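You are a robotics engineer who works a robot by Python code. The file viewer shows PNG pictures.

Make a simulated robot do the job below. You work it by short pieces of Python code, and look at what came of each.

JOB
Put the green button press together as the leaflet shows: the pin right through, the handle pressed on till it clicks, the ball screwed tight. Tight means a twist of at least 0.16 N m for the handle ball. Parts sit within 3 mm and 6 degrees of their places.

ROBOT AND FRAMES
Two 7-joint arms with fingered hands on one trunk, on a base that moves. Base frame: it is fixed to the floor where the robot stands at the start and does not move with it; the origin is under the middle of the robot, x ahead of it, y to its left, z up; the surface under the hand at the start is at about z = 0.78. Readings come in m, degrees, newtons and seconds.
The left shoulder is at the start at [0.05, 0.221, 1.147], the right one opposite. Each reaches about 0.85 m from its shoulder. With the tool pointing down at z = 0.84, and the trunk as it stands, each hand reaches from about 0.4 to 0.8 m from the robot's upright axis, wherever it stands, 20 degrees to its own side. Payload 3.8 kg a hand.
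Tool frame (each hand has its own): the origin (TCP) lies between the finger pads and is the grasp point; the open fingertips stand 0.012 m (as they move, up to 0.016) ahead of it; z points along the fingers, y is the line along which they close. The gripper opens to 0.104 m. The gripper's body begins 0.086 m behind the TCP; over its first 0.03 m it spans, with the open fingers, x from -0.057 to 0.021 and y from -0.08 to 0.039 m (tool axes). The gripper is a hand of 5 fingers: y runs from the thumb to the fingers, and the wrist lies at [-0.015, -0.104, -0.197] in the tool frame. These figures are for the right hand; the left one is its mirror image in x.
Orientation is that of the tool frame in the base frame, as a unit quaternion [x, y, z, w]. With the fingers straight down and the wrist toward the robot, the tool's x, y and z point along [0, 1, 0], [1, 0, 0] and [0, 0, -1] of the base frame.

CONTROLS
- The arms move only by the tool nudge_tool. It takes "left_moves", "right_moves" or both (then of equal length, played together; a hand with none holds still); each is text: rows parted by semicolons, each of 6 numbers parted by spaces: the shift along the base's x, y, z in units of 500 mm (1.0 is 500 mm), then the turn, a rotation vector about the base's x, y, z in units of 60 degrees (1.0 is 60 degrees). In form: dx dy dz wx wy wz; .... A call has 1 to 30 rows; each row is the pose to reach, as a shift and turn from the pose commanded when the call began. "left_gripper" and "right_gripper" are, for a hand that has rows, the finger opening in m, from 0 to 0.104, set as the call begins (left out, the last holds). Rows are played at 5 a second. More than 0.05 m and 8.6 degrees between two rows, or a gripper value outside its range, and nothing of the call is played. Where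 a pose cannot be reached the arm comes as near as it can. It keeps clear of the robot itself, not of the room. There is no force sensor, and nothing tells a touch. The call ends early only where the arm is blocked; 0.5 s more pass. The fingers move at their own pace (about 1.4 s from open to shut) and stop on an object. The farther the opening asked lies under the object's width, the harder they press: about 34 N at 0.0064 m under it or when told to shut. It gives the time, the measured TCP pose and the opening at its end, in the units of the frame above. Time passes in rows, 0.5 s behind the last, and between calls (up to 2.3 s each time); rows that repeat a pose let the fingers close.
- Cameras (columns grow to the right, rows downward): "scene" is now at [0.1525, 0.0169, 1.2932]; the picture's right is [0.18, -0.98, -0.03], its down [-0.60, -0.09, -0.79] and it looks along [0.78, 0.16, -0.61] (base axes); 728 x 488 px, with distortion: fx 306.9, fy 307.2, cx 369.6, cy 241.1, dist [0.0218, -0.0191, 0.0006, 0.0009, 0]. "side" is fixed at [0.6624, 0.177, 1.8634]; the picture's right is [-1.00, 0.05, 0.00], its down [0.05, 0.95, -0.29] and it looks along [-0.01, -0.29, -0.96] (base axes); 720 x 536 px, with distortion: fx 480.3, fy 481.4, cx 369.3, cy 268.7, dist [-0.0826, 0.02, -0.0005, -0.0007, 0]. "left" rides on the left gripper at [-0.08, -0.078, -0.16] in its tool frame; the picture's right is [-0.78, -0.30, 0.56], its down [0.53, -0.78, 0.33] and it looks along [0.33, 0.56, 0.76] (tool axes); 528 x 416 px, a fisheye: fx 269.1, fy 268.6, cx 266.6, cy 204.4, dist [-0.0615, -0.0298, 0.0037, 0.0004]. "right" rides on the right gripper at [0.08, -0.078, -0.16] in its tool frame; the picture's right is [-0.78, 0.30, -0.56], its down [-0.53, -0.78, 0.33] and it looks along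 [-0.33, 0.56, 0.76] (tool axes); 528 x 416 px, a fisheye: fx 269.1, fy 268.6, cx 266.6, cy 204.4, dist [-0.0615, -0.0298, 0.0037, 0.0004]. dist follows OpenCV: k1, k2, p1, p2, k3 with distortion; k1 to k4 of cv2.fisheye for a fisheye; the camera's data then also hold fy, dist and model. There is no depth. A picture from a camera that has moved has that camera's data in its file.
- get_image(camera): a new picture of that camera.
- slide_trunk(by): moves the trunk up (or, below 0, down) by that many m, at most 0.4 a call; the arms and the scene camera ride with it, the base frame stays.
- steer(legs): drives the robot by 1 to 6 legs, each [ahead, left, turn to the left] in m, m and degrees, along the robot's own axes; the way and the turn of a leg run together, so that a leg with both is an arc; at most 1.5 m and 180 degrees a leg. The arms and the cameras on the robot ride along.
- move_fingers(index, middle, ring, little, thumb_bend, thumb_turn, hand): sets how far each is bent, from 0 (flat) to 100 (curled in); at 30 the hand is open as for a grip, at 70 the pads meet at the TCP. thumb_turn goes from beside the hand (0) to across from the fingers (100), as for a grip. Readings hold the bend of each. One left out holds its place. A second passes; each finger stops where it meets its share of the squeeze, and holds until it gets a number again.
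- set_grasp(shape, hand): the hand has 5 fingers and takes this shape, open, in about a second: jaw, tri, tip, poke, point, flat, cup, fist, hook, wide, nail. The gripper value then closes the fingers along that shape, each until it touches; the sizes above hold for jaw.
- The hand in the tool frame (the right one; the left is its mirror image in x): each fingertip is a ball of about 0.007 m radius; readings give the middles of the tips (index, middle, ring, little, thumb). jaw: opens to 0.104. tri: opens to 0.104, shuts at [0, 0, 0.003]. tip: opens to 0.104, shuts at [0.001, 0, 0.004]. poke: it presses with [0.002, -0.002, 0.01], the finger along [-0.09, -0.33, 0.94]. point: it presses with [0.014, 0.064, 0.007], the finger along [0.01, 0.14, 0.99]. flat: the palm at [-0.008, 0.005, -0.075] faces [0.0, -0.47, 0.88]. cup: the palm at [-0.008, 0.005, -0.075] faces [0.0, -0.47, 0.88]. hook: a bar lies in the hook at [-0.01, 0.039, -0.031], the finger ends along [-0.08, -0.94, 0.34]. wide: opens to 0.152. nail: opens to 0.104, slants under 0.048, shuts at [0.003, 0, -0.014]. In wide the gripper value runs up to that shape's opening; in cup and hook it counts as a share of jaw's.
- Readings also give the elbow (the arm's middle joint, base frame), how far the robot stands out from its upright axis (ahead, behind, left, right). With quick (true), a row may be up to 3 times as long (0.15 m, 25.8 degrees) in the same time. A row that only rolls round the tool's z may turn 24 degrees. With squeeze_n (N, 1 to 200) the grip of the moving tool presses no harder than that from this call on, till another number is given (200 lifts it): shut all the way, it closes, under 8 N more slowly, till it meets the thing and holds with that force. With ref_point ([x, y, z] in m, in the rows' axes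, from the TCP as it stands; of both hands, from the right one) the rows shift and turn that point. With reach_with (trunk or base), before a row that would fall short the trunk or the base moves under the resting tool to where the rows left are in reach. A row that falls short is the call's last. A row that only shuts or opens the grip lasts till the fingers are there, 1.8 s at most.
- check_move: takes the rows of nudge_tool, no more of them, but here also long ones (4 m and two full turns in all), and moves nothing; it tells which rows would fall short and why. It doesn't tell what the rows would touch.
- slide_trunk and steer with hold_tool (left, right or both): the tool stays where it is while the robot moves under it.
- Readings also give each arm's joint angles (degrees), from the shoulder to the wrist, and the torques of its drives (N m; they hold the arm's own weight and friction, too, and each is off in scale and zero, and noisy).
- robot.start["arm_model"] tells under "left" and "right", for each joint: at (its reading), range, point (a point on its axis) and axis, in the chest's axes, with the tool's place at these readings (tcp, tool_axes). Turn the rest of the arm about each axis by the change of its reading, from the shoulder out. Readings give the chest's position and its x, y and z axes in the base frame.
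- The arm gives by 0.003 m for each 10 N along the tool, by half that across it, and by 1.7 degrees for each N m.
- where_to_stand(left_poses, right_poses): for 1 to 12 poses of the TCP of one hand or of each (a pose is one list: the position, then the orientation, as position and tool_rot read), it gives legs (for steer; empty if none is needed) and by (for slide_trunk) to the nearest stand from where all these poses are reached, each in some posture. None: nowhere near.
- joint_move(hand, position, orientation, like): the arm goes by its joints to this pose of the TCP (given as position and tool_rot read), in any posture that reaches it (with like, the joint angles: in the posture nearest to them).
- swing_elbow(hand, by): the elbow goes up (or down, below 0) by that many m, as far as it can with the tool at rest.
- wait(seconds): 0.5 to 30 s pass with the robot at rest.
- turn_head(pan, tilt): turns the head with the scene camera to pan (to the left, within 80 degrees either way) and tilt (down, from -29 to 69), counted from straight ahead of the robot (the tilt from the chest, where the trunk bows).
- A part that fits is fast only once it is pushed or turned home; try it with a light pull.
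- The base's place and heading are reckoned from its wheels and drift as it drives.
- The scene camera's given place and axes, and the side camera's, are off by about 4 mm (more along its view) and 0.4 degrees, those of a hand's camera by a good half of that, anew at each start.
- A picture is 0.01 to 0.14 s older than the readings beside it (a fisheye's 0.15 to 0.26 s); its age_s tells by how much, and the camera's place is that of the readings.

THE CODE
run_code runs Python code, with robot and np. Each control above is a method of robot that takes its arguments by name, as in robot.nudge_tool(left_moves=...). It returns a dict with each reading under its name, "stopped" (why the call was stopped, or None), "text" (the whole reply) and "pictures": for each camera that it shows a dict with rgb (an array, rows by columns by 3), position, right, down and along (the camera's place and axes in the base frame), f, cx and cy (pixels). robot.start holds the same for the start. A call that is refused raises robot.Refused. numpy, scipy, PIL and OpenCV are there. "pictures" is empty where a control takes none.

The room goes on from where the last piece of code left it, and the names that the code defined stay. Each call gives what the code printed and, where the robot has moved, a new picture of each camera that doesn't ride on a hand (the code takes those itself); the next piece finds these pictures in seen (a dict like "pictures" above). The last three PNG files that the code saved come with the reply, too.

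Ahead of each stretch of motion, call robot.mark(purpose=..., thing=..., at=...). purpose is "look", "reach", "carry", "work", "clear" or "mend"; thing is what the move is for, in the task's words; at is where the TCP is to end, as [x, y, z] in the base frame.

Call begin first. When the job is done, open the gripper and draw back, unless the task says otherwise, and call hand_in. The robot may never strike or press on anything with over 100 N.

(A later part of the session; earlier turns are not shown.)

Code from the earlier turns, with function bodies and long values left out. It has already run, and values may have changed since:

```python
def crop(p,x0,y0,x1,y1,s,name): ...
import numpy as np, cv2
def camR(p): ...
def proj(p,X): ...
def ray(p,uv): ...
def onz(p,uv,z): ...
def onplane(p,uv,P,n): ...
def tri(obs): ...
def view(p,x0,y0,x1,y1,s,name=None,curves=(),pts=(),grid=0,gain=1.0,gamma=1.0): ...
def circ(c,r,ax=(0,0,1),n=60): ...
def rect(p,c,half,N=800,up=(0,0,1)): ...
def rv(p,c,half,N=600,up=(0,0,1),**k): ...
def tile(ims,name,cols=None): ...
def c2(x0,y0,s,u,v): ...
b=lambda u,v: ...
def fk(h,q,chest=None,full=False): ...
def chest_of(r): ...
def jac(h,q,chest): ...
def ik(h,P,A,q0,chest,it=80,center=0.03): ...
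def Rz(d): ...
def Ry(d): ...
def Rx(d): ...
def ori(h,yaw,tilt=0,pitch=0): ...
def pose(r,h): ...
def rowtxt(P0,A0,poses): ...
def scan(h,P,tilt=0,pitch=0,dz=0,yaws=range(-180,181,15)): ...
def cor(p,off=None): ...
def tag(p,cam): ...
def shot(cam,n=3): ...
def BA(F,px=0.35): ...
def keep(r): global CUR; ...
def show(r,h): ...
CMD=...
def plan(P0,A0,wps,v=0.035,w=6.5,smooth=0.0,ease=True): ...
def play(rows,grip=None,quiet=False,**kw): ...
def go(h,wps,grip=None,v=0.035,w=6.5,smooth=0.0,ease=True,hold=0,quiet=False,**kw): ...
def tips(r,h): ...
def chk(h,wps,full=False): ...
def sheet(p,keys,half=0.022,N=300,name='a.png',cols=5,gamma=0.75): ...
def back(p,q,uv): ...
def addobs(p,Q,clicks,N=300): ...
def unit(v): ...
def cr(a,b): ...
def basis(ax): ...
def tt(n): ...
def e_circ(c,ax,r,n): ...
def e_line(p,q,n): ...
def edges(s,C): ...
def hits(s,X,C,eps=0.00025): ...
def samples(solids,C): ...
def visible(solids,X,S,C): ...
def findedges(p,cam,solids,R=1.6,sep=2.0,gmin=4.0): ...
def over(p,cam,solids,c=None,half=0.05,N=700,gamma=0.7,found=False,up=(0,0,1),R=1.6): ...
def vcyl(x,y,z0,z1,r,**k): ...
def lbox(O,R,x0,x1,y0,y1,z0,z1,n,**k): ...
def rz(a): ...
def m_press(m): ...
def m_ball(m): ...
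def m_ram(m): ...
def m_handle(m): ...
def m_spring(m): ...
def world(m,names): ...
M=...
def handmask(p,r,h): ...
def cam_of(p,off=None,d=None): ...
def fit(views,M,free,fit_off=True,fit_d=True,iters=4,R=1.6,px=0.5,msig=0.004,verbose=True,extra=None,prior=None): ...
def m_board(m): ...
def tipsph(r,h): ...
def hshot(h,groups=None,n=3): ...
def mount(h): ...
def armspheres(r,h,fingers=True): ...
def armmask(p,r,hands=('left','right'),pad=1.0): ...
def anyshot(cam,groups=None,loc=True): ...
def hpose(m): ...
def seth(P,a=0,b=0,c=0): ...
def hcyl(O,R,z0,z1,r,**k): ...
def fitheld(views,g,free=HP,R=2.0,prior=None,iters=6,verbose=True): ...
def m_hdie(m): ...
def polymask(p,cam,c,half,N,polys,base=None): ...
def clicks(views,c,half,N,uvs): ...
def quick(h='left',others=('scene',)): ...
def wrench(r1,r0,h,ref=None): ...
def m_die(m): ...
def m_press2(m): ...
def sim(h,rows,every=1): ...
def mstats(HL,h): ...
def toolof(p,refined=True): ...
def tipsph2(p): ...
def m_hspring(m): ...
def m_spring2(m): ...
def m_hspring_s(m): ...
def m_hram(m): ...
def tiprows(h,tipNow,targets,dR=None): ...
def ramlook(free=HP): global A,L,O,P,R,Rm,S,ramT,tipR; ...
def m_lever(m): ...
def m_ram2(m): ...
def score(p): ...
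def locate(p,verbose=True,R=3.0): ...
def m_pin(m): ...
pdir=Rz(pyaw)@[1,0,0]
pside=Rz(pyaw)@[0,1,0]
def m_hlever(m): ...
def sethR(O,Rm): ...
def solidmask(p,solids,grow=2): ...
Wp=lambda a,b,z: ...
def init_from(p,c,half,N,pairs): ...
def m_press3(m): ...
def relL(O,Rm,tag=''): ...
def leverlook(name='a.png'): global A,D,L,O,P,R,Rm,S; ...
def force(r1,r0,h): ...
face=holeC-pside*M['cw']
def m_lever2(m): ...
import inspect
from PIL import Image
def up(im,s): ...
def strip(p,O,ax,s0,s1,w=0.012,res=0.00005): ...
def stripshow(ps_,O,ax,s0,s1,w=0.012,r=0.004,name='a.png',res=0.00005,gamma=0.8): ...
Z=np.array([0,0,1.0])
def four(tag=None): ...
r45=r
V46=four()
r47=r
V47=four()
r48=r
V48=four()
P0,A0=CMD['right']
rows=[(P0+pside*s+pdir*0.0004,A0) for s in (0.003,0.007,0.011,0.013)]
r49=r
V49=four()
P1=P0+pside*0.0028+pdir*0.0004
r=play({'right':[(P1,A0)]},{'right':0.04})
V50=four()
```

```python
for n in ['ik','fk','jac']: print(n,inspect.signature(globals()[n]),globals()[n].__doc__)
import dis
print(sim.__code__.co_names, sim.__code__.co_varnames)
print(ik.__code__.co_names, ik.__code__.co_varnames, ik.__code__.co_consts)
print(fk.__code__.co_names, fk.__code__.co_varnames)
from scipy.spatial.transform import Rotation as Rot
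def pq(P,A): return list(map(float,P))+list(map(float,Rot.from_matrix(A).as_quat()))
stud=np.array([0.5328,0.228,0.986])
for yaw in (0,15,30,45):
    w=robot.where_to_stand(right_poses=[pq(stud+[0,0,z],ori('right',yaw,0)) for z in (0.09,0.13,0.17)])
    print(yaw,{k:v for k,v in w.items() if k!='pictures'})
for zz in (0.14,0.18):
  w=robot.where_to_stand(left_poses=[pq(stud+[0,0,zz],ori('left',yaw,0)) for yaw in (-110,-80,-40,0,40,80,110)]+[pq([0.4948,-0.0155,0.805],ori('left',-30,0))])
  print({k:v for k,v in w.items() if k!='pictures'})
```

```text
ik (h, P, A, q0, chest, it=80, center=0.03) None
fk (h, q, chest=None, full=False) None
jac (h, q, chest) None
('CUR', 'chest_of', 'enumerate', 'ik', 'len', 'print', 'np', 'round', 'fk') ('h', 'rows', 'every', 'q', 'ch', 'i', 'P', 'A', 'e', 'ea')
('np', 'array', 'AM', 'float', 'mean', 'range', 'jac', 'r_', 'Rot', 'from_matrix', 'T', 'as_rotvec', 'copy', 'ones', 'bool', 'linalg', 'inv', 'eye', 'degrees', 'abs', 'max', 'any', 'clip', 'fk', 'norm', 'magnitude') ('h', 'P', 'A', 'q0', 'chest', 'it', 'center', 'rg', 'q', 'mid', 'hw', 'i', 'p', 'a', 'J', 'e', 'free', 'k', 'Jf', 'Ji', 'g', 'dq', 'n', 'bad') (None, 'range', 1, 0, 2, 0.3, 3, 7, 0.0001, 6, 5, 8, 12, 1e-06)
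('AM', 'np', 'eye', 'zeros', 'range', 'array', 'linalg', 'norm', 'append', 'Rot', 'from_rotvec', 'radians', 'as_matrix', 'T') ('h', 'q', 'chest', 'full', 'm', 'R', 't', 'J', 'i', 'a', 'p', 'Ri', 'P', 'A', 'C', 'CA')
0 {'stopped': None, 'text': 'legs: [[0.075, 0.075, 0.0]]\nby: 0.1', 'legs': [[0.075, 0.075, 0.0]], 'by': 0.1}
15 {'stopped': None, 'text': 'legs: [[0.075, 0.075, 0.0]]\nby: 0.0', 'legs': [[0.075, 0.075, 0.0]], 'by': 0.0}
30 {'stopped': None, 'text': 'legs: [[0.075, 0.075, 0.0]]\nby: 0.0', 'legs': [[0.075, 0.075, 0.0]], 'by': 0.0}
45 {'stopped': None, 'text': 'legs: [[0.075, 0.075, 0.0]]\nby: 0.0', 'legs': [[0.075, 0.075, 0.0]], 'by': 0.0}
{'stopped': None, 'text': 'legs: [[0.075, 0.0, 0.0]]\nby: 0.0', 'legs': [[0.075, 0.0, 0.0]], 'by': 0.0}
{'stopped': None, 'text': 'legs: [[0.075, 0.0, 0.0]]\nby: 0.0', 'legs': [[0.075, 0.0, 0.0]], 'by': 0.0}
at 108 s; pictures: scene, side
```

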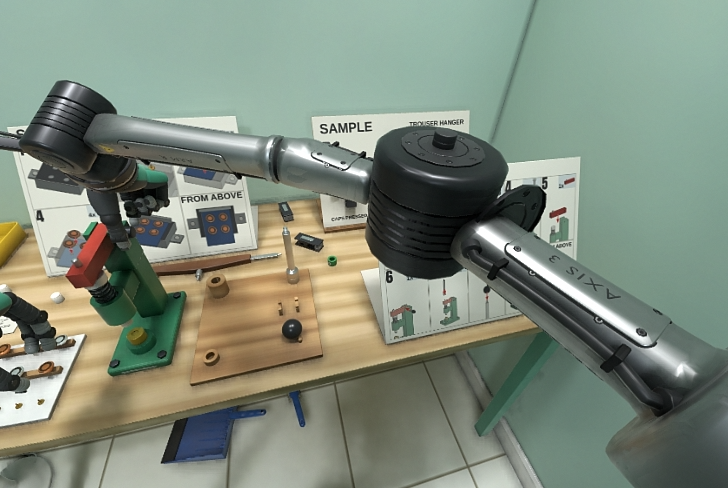

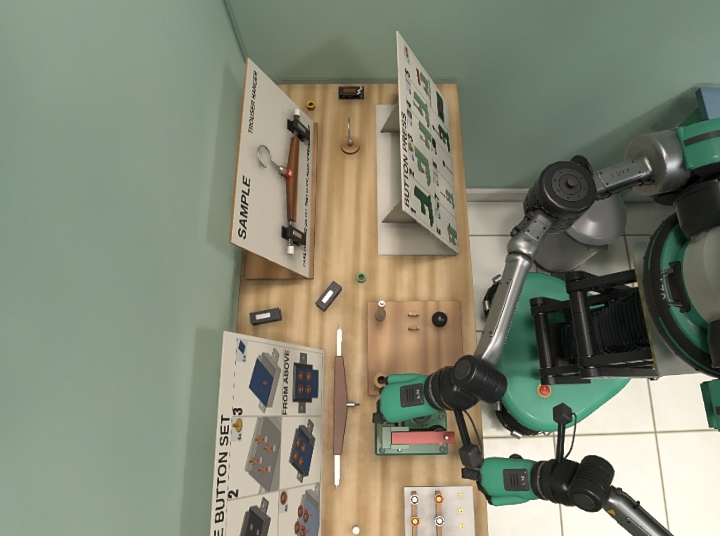

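```python
ch=chest_of(CUR); print(ch)
qR=np.array(CUR['right_joint angles']); qL=np.array(CUR['left_joint angles'])
def chs(dz,dx=0): return (ch[0]+np.array([dx,0,dz]),ch[1])
for dz in (0,0.1,0.2):
    for yaw in (0,20,40):
        for z in (0.09,0.14):
            o=ik('right',stud+[0,0,z],ori('right',yaw,0),qR,chs(dz))
            print(dz,yaw,z,np.round(o[0]),np.round(o[1:],4))
P0,A0=CMD['right']
for yaw in (0,20,40):
    A=ori('right',yaw,0)
    print(yaw); chk('right',[(np.array([0.6277,0.05,1.05]),A),(stud+[0,0,0.15],A),(stud+[0,0,0.09],A)],full=True)
```

```text
(array([0.0126, 0.0017, 1.1509]), array([[ 0.9896,  0.    ,  0.144 ],
       [ 0.    ,  1.    ,  0.0001],
       [-0.144 , -0.0001,  0.9896]]))
0 0 0.09 [ 121.  -21.  -95.   50. -100.   81. -108.] [0. 0.]
0 0 0.14 [ 124.  -23.  -90.   43. -101.   85. -113.] [0.0016 0.2244]
0 20 0.09 [ 119.  -13.  -93.   59.  -99.   71. -124.] [0. 0.]
0 20 0.14 [ 123.  -15.  -91.   52.  -94.   75. -129.] [0. 0.]
0 40 0.09 [ 115.   -9.  -90.   60.  -93.   64. -147.] [0. 0.]
0 40 0.14 [ 120.  -11.  -87.   54.  -90.   69. -151.] [0. 0.]
0.1 0 0.09 [ 110.  -19. -100.   57. -110.   77.  -99.] [0. 0.]
0.1 0 0.14 [ 115.  -20.  -98.   54. -105.   79. -103.] [0. 0.]
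0.1 20 0.09 [ 109.  -12.  -99.   65. -108.   66. -116.] [0. 0.]
0.1 20 0.14 [ 114.  -12.  -96.   63. -103.   68. -120.] [0. 0.]
0.1 40 0.09 [ 107.   -7.  -97.   66. -101.   56. -140.] [0. 0.]
0.1 40 0.14 [ 111.   -8.  -93.   64.  -97.   60. -143.] [0. 0.]
0.2 0 0.09 [  97.  -21. -104.   55. -121.   72.  -95.] [0. 0.]
0.2 0 0.14 [ 104.  -20. -102.   57. -115.   74.  -97.] [0. 0.]
0.2 20 0.09 [  98.  -13. -103.   63. -119.   60. -112.] [0. 0.]
0.2 20 0.14 [ 104.  -12. -101.   65. -114.   63. -114.] [0. 0.]
0.2 40 0.09 [  98.   -8. -103.   64. -110.   49. -136.] [0. 0.]
0.2 40 0.14 [ 103.   -7. -100.   66. -106.   53. -138.] [0. 0.]
0
right hand would fall short: row 2 (row 2: joint 2 at its end (1 is at the shoulder); short by 0.009 m and 0.0 degrees; another posture of the arm reaches the last pose; with reach_with the robot looks for a place from which the rows are in reach)
right fingertips at the last pose, as now bent (base frame): [[0.559, 0.229, 1.073], [0.528, 0.22, 1.124], [0.525, 0.204, 1.133], [0.523, 0.193, 1.139], [0.504, 0.229, 1.074]]
20
every row is in reach
right fingertips at the last pose, as now bent (base frame): [[0.558, 0.238, 1.073], [0.532, 0.219, 1.124], [0.534, 0.203, 1.133], [0.536, 0.192, 1.139], [0.506, 0.219, 1.074]]
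40
every row is in reach
right fingertips at the last pose, as now bent (base frame): [[0.553, 0.246, 1.073], [0.535, 0.22, 1.124], [0.543, 0.205, 1.133], [0.549, 0.196, 1.139], [0.511, 0.211, 1.074]]
at 108 s; pictures: scene, side
```

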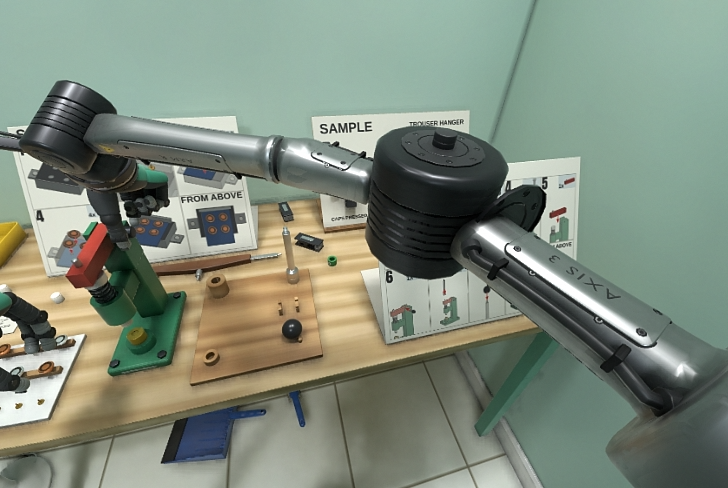

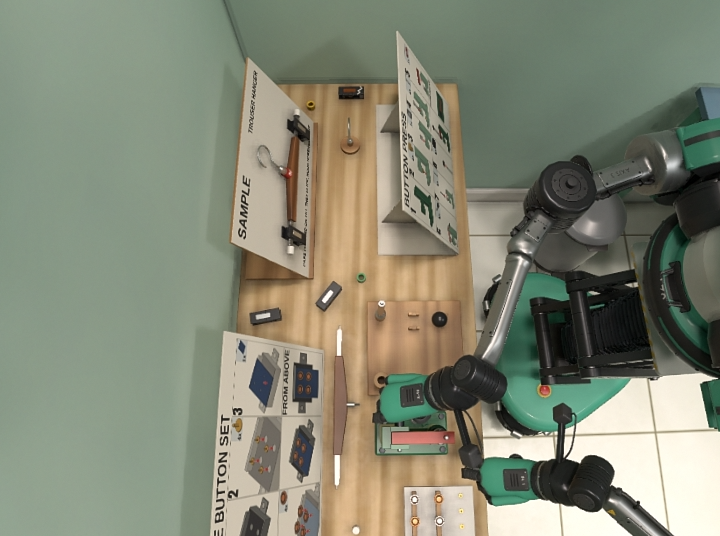

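```python
P0,A0=CMD['right']
Ah=ori('right',10,0)
offR=np.array([0.002,0.002,-0.0045])
hxy=np.array([M['nx'],M['ny'],0])
gt=np.array([0,0.003,0.004])
def Pfor(X,A): return X-A@gt-offR
Pab=Pfor(hxy+[0,0,0.962],Ah); print(Pab)
wps=[(P0-0.035*pside+np.array([0,0,0.003]),A0),(np.array([0.618,0.05,0.99]),ori('right',6,3)),(Pab+np.array([0,0.008,0.012]),Ah),(Pab,Ah)]
chk('right',wps)
robot.mark(purpose='clear',thing='pin',at=list(map(float,wps[0][0])))
robot.mark(purpose='reach',thing='handle',at=list(map(float,Pfor(hxy+[0,0,0.864],Ah))))
r=go('right',wps,v=0.03,smooth=0.8)
r=robot.set_grasp(shape='tri',hand='right'); keep(r); show(r,'right')
GH=['press3','die','board','ball','handle']
R51=anyshot('right',groups=GH,loc=False); Pt,At=locate(R51)
print('rod top in tool',At.T@(hxy+[0,0,0.926]-Pt)*1000)
Image.fromarray(up(R51['rgb'],2.2)).save('hands.png')
```

```text
[ 0.6227 -0.0353  0.9705]
every row is in reach
t 110.0 stopped None right P [ 0.6217 -0.0337  0.971 ] w 0.0414 bend [54.0, 93.0, 95.0, 96.0, 55.0, 100.0]
  q [101.1, 27.5, -89.8, 85.8, -116.6, 67.9, -126.2] tau [11.54, -0.08, 11.09, -0.84, -0.33, -0.25, 0.01] chest [0.0126, 0.0016, 1.1509]
  dev mm [-1.0201  1.5715  0.5   ] deg [ 0.0737  0.0878 -0.1834]
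  tips [[-0.0004, 0.0275, 0.0035], [-0.0096, -0.004, -0.0471], [-0.0256, -0.007, -0.0563], [-0.0358, -0.0085, -0.0612], [0.0, -0.0286, 0.0026]]
t 110.9 stopped None right P [ 0.6217 -0.0335  0.971 ] w 0.0968 bend [31.0, 33.0, 95.0, 96.0, 34.0, 97.0]
  q [101.1, 27.5, -89.8, 85.7, -116.6, 67.9, -126.2] tau [12.18, 0.58, 10.8, -0.65, -0.46, -0.26, -0.02] chest [0.0126, 0.0016, 1.1509]
  dev mm [-1.0201  1.7715  0.5   ] deg [ 0.0737  0.0878 -0.3448]
  tips [[0.0066, 0.0582, 0.0032], [-0.0093, 0.0553, 0.0036], [-0.0256, -0.007, -0.0563], [-0.0358, -0.0085, -0.0612], [0.0001, -0.0583, 0.0018]]
[(532, 0.235)]

  d right [-2.4  -0.32  1.34] [-0.11  -0.166 -0.058]
  tool(img) [622.9386 -32.9854 966.9358]  -cmd [ 0.2185  2.2861 -3.5642] [ 0.0192 -0.1741 -0.2217]  read-cmd [-1.0201  1.7715  0.5   ]
rod top in tool [-0.5651  4.582  40.95  ]
at 111 s; pictures: scene, side, hands.png
```

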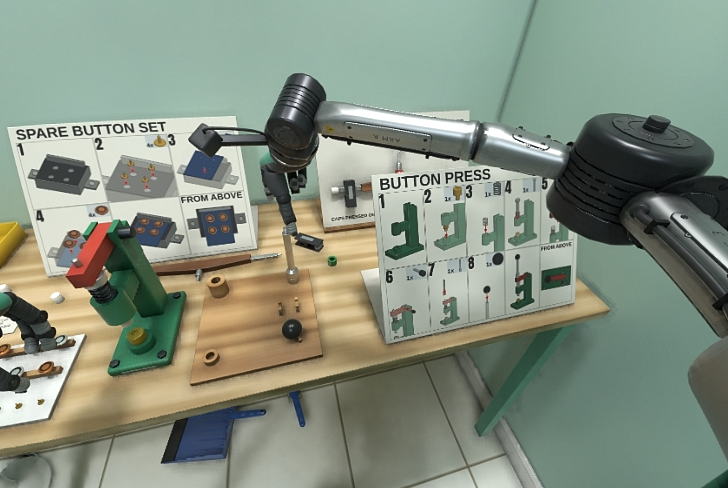

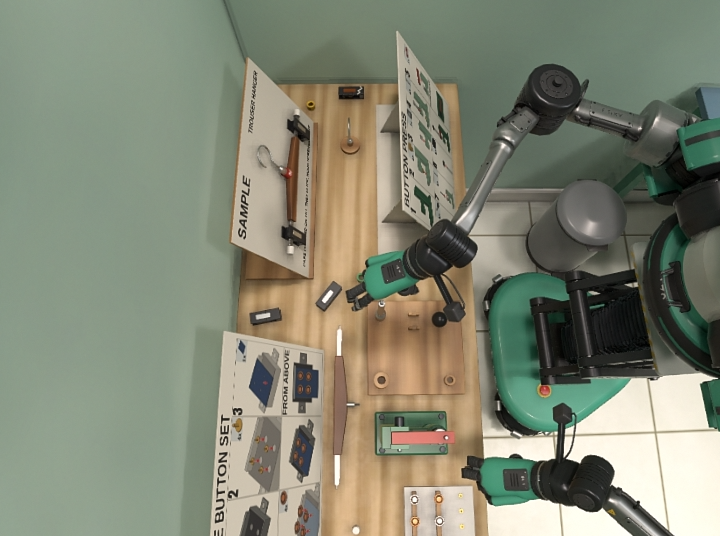

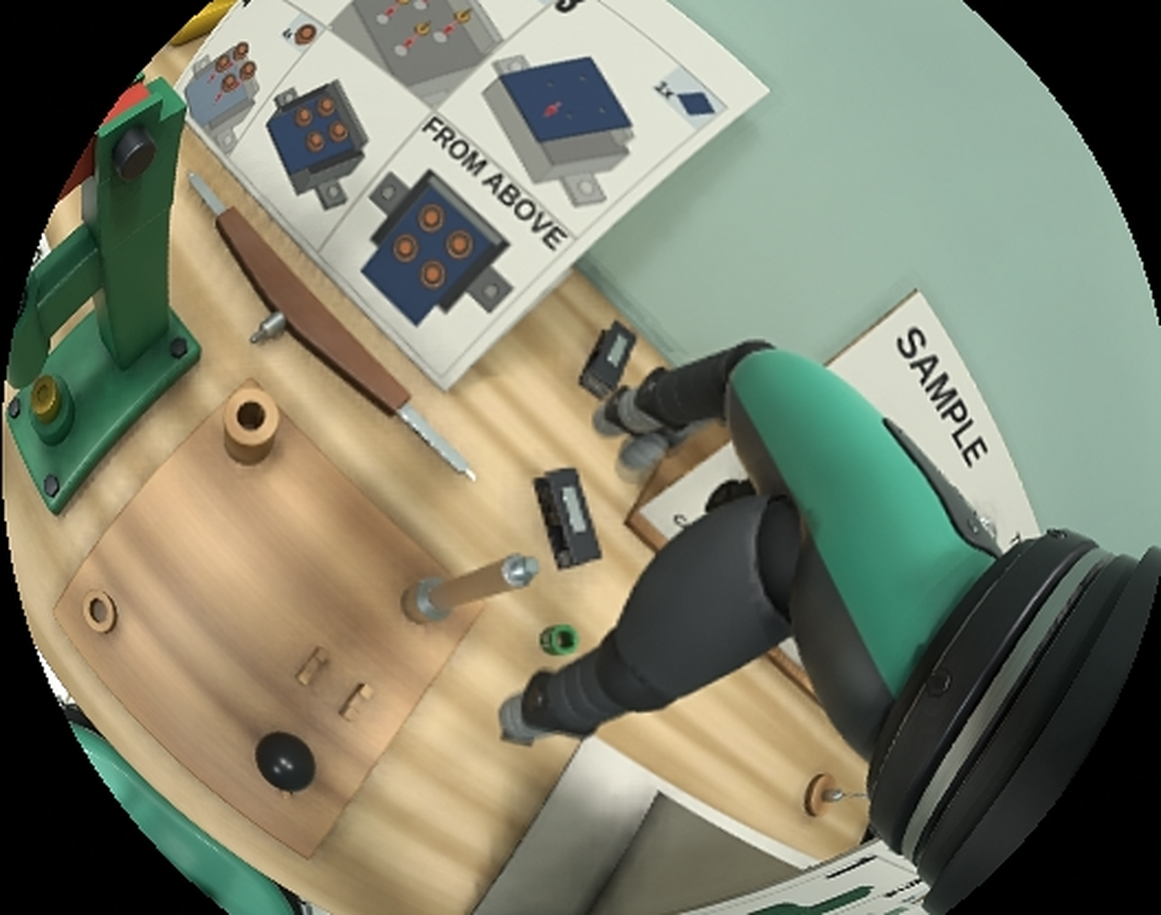

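```python
S51=anyshot('scene',groups=GH)
view(S51,378,240,585,345,8,name='a.png')
im1=over(R51,cam_of(R51),world(M,['handle']),c=hxy+[0,0,0.87],half=0.06,N=800,gamma=0.7)
im2=over(S51,cam_of(S51),world(M,['handle']),c=hxy+[0,0,0.87],half=0.1,N=800,gamma=0.7)
tile([im1,im2],'b.png')
```

```text
[(776, 0.219)]

  d scene [-0.38 -0.55 -0.36] [ 0.062 -0.067  0.059]
at 113 s; pictures: a.png, b.png
```

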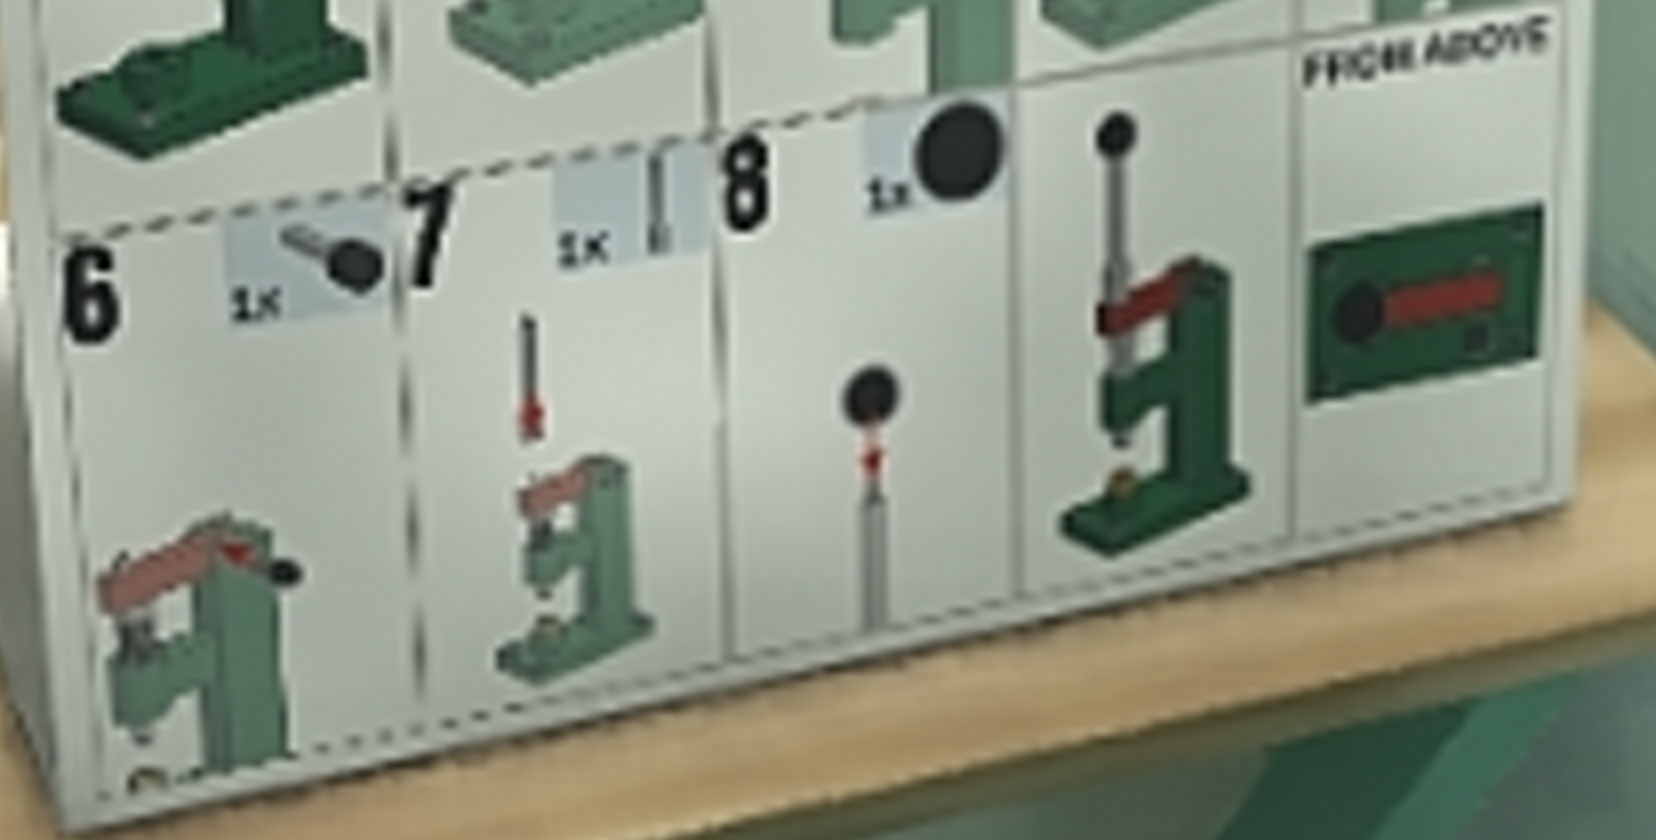

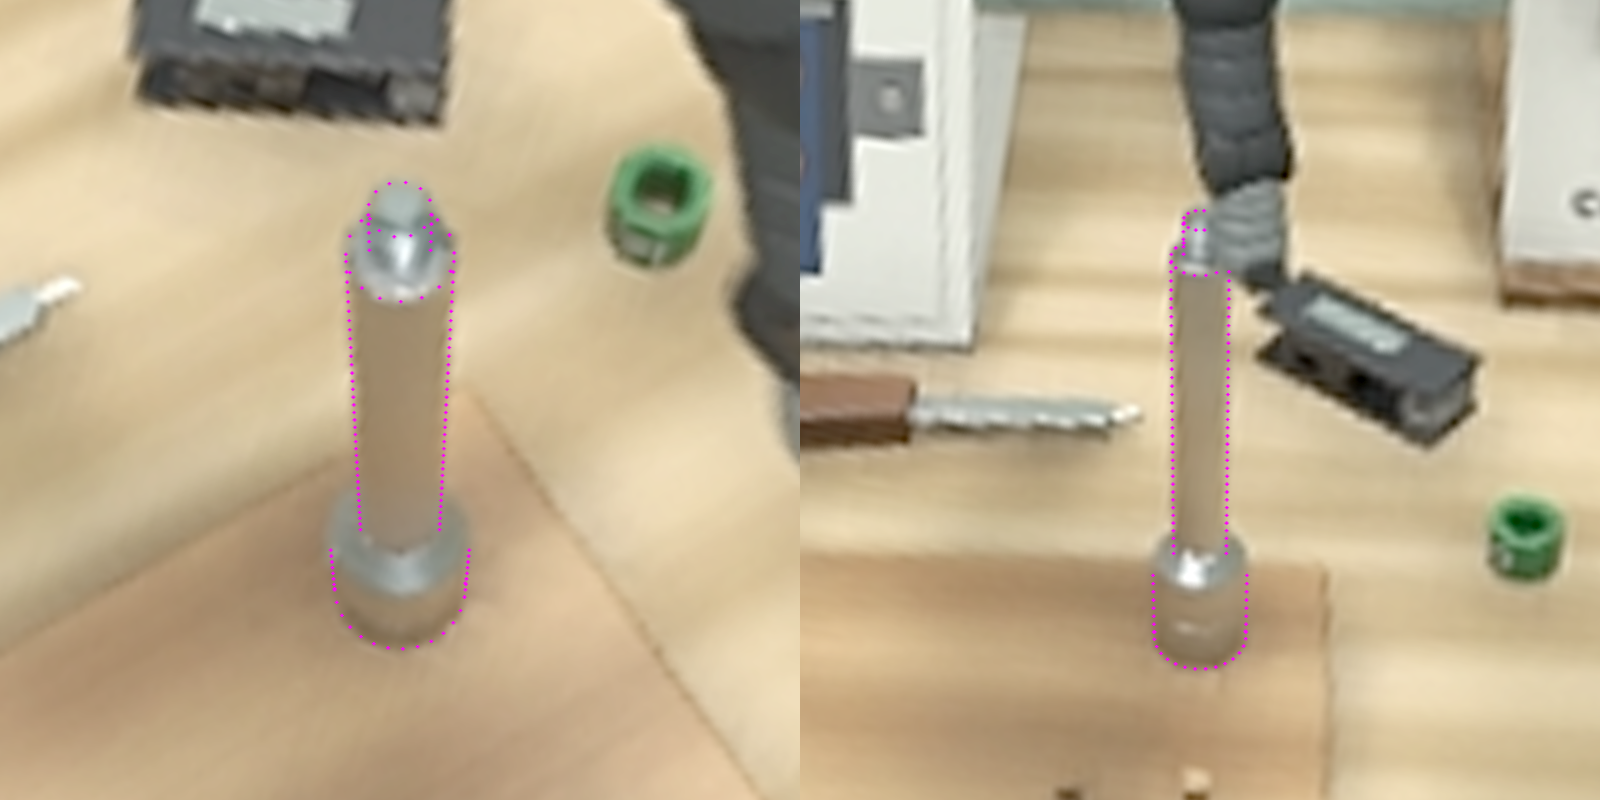

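```python
P0,A0=CMD['right']
Pg=P0+A0@np.array([-0.0005,0.0012,0.0])+np.array([0,0,-0.095])
print(Pg)
r=go('right',[(Pg,A0)],grip=0.045,v=0.018,hold=1)
rb=r
R52=anyshot('right',groups=['press3','die','board','ball'],loc=False); Pt,At=locate(R52)
print('rod top in tool',At.T@(hxy+[0,0,0.926]-Pt)*1000,'at grip',At.T@(hxy+[0,0,0.867]-Pt)*1000)
S52=anyshot('scene',groups=['press3','die','board','ball'])
im1=over(R52,cam_of(R52),world(M,['handle']),c=hxy+[0,0,0.875],half=0.06,N=900,gamma=0.6)
im2=over(S52,cam_of(S52),world(M,['handle']),c=hxy+[0,0,0.875],half=0.1,N=900,gamma=0.7)
tile([im1,im2],'b.png')
```

```text
[ 0.624  -0.0356  0.8755]
t 117.3 stopped None right P [ 0.6223 -0.0346  0.8761] w 0.0451 bend [53.0, 53.0, 95.0, 96.0, 53.0, 100.0]
  q [93.2, 26.8, -94.5, 84.3, -124.8, 60.0, -121.6] tau [11.9, 0.82, 10.77, 0.73, -0.46, -0.27, 0.06] chest [0.0126, 0.0016, 1.1509]
  dev mm [-1.6887  0.9555  0.6   ] deg [ 0.0737  0.0878 -0.3448]
  tips [[0.009, 0.0295, 0.0039], [-0.009, 0.03, 0.0042], [-0.0256, -0.007, -0.0563], [-0.037, -0.0077, -0.0624], [0.0003, -0.0308, 0.0035]]
[(239, 0.29)]

  d right [-1.33 -0.43  2.36] [0.106 0.072 0.008]
  tool(img) [623.9874 -33.9636 872.0651]  -cmd [-0.0013  1.5919 -3.4349] [ 0.105   0.2171 -0.2175]  read-cmd [-1.6887  0.9555  0.6   ]
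rod top in tool [  0.7015   3.6552 -53.9462] at grip [0.5566 3.8569 5.0533]
[(683, 0.254)]

  d scene [-0.34 -0.56 -0.27] [ 0.066 -0.063  0.057]
at 117 s; pictures: scene, side, b.png
```

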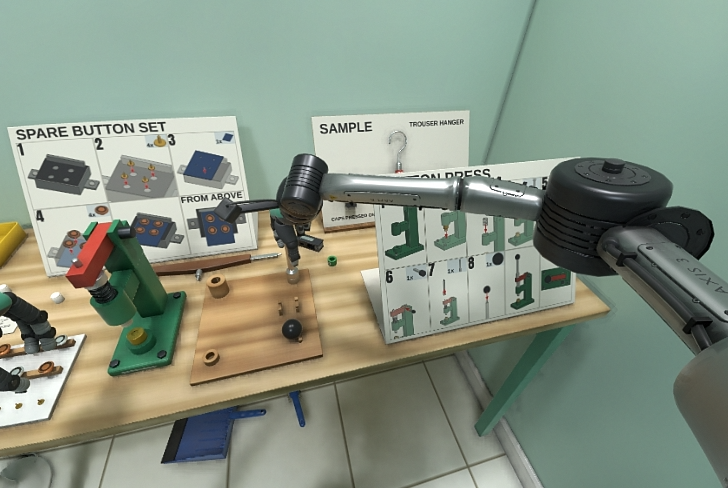

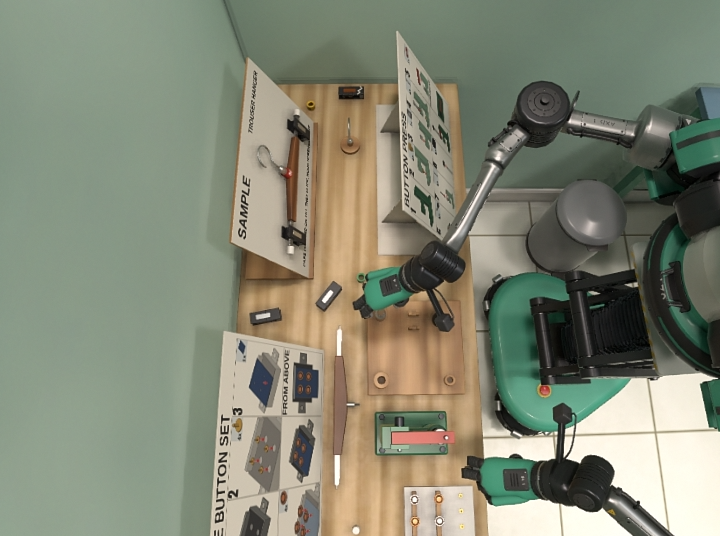

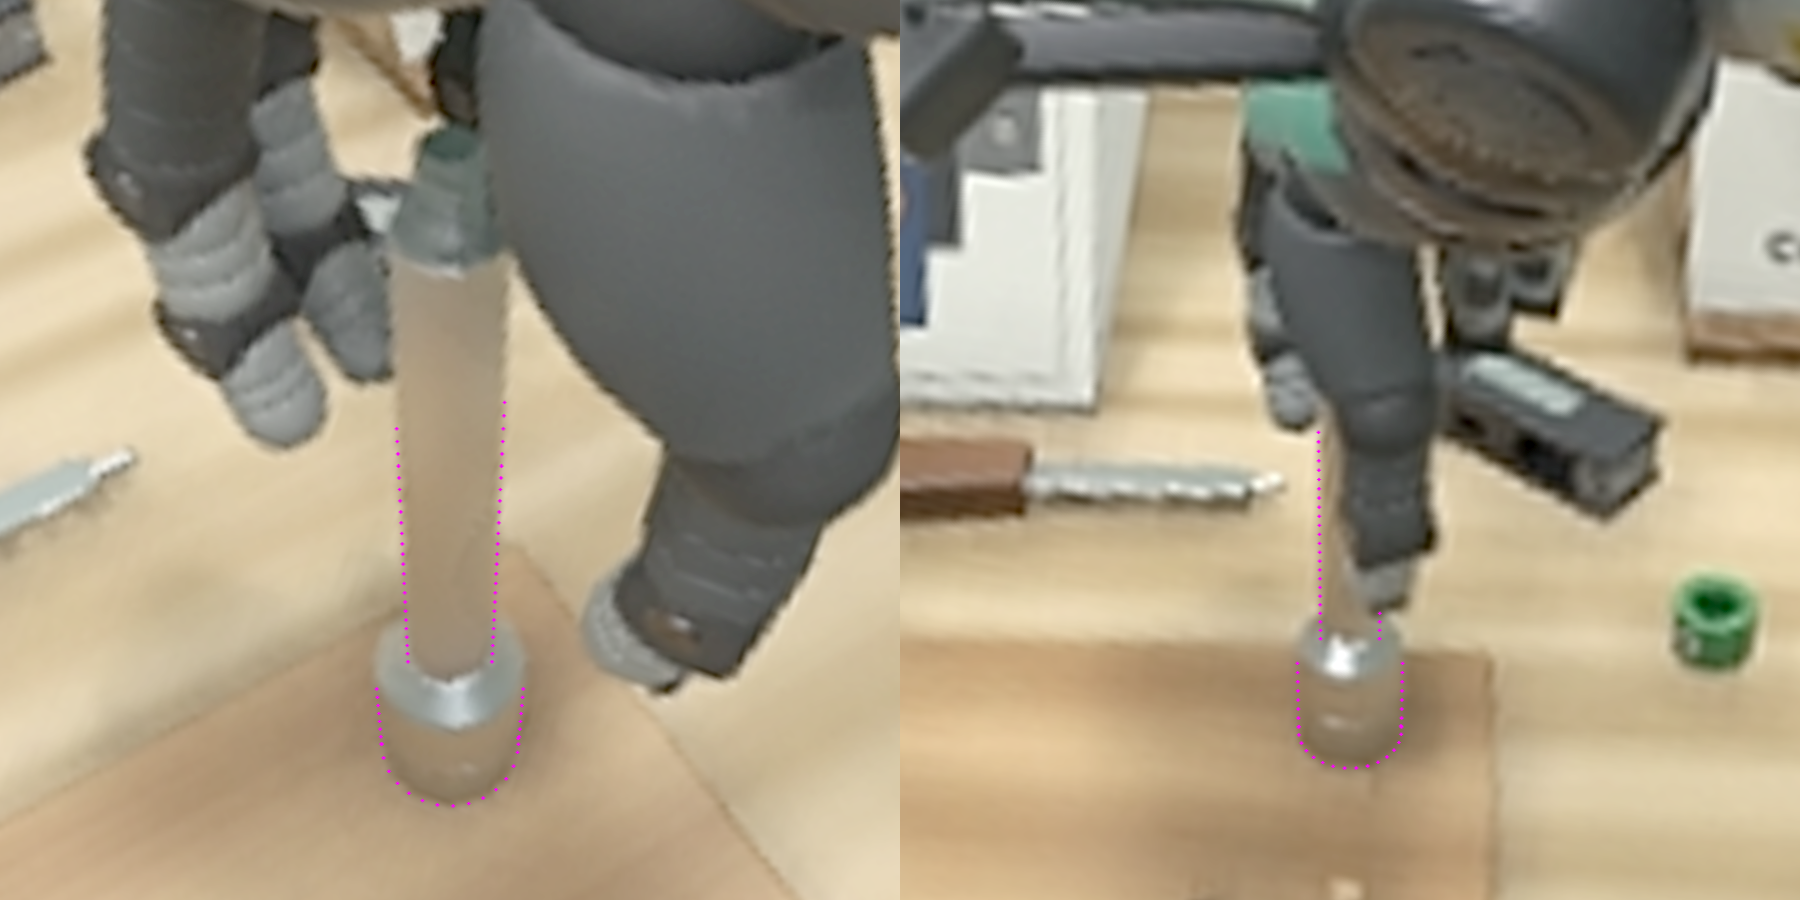

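```python
P0,A0=CMD['right']
r=play({'right':[(P0,A0)]},{'right':0.0},squeeze_n=20)
rg=r
print(force(r,rb,'right'))
R53=anyshot('right',groups=['press3','die','board','ball'],loc=False); Pt,At=locate(R53)
S53=anyshot('scene',groups=['press3','die','board','ball'])
im1=over(R53,cam_of(R53),world(M,['handle']),c=hxy+[0,0,0.875],half=0.06,N=900,gamma=0.6)
im2=over(S53,cam_of(S53),world(M,['handle']),c=hxy+[0,0,0.875],half=0.1,N=900,gamma=0.7)
tile([im1,im2],'b.png')
```

```text
t 120.1 stopped None right P [ 0.6227 -0.0346  0.8762] w 0.0055 bend [69.0, 68.0, 100.0, 100.0, 67.0, 100.0]
  q [93.2, 26.8, -94.5, 84.3, -124.9, 60.0, -121.6] tau [11.9, 0.48, 10.95, 0.44, -0.38, -0.18, 0.02] chest [0.0127, 0.0016, 1.1509]
  dev mm [-1.2887  0.9555  0.7   ] deg [ 0.0737  0.0878 -0.3448]
  tips [[0.0087, 0.0074, 0.0039], [-0.0096, 0.0098, 0.0032], [-0.0251, -0.0058, -0.0642], [-0.0361, -0.0071, -0.0694], [-0.0002, -0.0108, 0.0029]]
[ 0.5342  0.261  -0.2266]
[(241, 0.287)]

  d right [-1.33 -0.55  2.27] [0.1   0.088 0.027]
  tool(img) [624.3561 -33.809  872.2269]  -cmd [ 0.3675  1.7465 -3.2731] [ 0.129   0.1624 -0.227 ]  read-cmd [-1.2887  0.9555  0.7   ]
[(689, 0.252)]

  d scene [-0.4  -0.59 -0.3 ] [ 0.066 -0.064  0.055]
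at 120 s; pictures: scene, side, b.png
```

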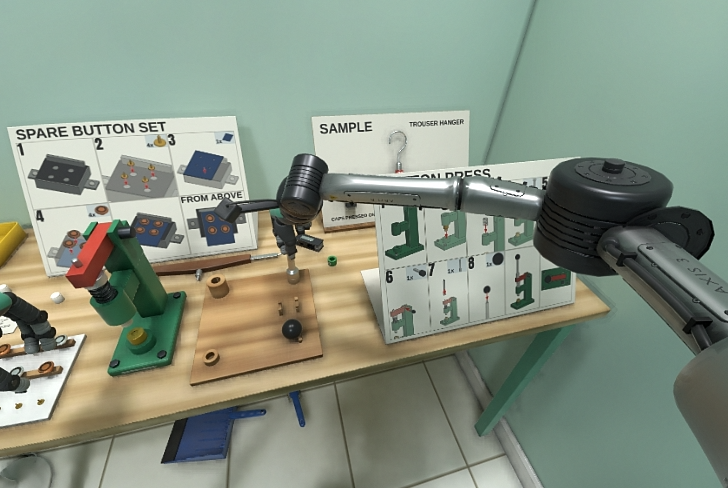

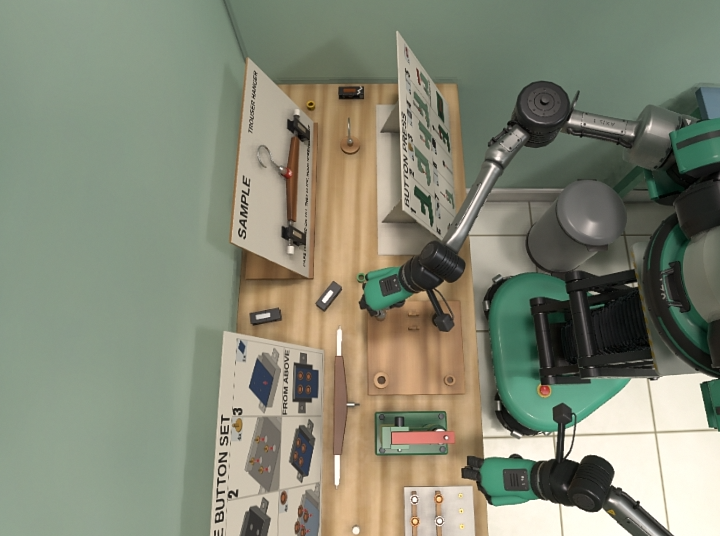

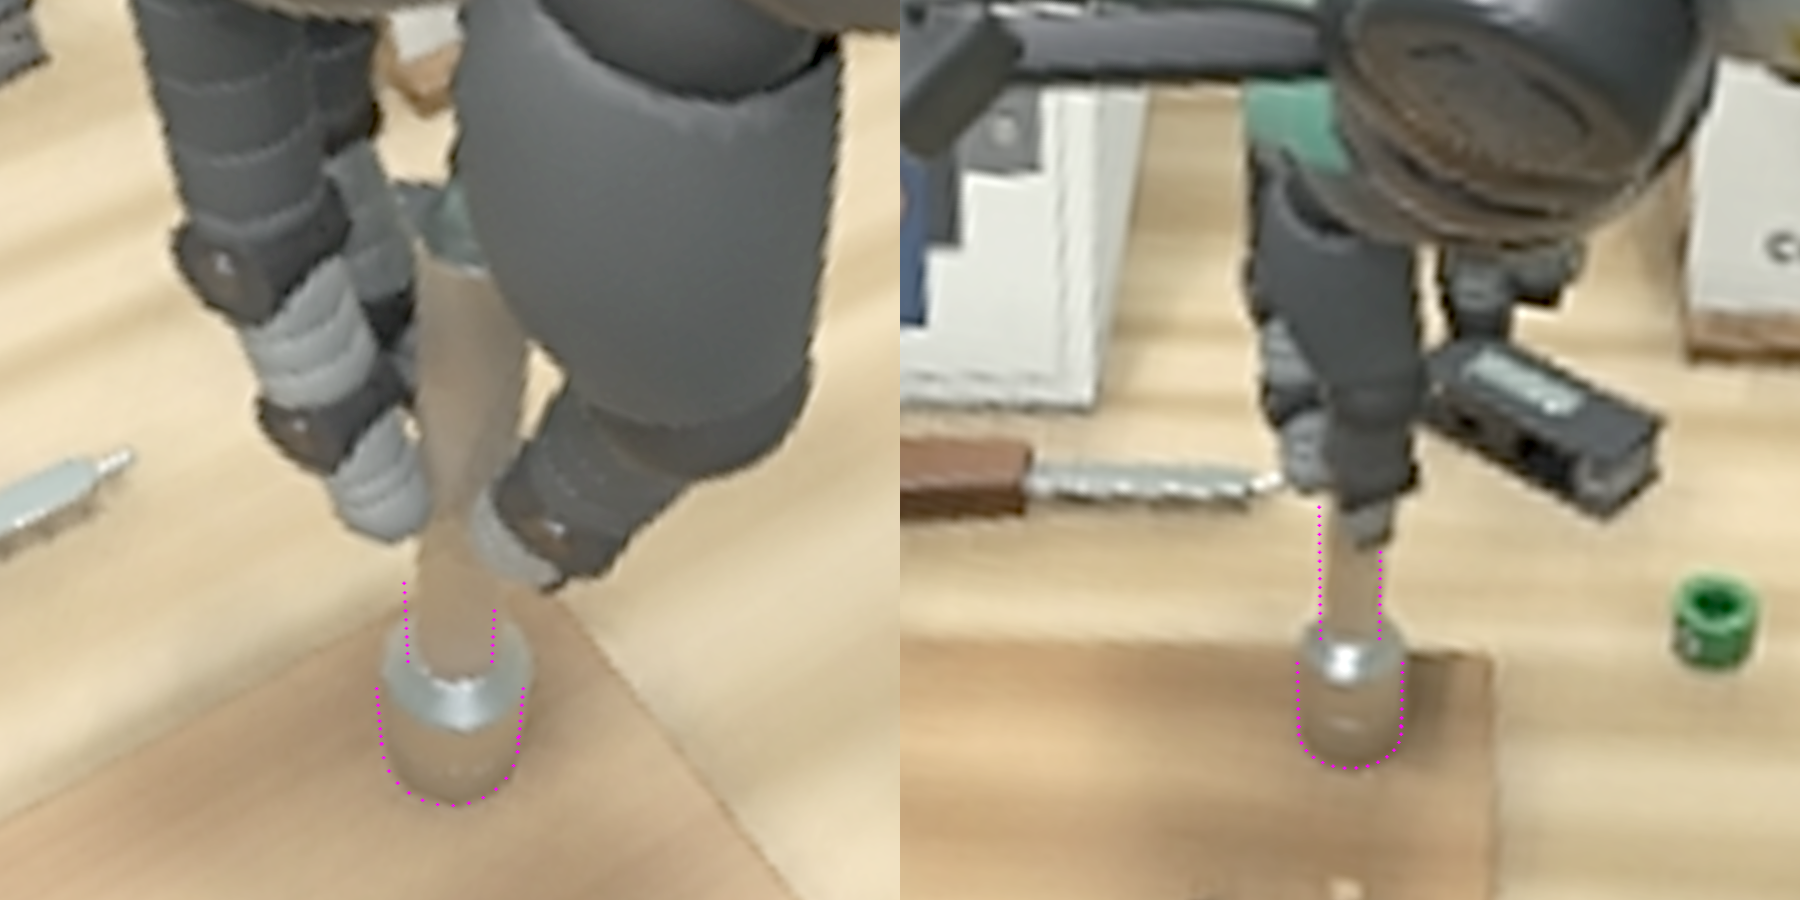

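```python
P0,A0=CMD['right']
robot.mark(purpose='carry',thing='handle',at=[0.53,0.225,1.095])
rows=[(P0+np.array([0,0,z]),A0) for z in (0.004,0.012,0.024,0.038,0.048,0.052,0.052)]
r=play({'right':rows})
rl=r
print(force(r,rg,'right'))
R54=anyshot('right',groups=['press3','die','board','ball'],loc=False); Pt4,At4=locate(R54)
S54=anyshot('scene',groups=['press3','die','board','ball'])
L54=anyshot('left',groups=['press3','die','board','ball','lever2','ram2'])
D54=anyshot('side',groups=['press3','die','board','ball'])
O=Pt4+At4@(At.T@(hxy+[0,0,0.785]-Pt)); print(O)
stripshow([R54,S54,L54],O,Z,-0.01,0.15,w=0.02,r=0.0125,res=0.0001)
Image.fromarray(up(R54['rgb'],2.2)).save('hands.png')
```

```text
t 121.7 stopped None right P [ 0.624  -0.0353  0.9279] w 0.003 bend [69.0, 68.0, 100.0, 100.0, 68.0, 100.0]
  q [97.5, 27.5, -91.9, 85.3, -120.2, 64.2, -124.4] tau [12.26, 0.07, 12.44, -0.21, -0.48, -0.39, 0.07] chest [0.0129, 0.0016, 1.1509]
  dev mm [0.0113 0.2555 0.4   ] deg [ 0.0737  0.0878 -0.3448]
  tips [[0.0099, 0.0066, 0.0048], [-0.0081, 0.011, 0.0036], [-0.0257, -0.0042, -0.0655], [-0.0376, -0.0055, -0.0715], [-0.0002, -0.0104, 0.0023]]
[-0.8768 -0.6085 -1.0231]
[(324, 0.261)]

  d right [-2.37 -0.66  3.2 ] [-0.006 -0.064 -0.021]
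  tool(img) [625.4781 -34.8099 923.103 ]  -cmd [ 1.4894  0.7456 -4.397 ] [ 0.1329 -0.0408 -0.1726]  read-cmd [0.0113 0.2555 0.4   ]
[(686, 0.239)]

  d scene [-0.4  -0.58 -0.24] [ 0.07  -0.057  0.06 ]
[(574, 0.186)]

  d left [-1.83  1.19  0.14] [ 0.085 -0.105 -0.038]
[ 0.6291 -0.0337  0.8359]
at 122 s; pictures: scene, side, a.png, hands.png
```

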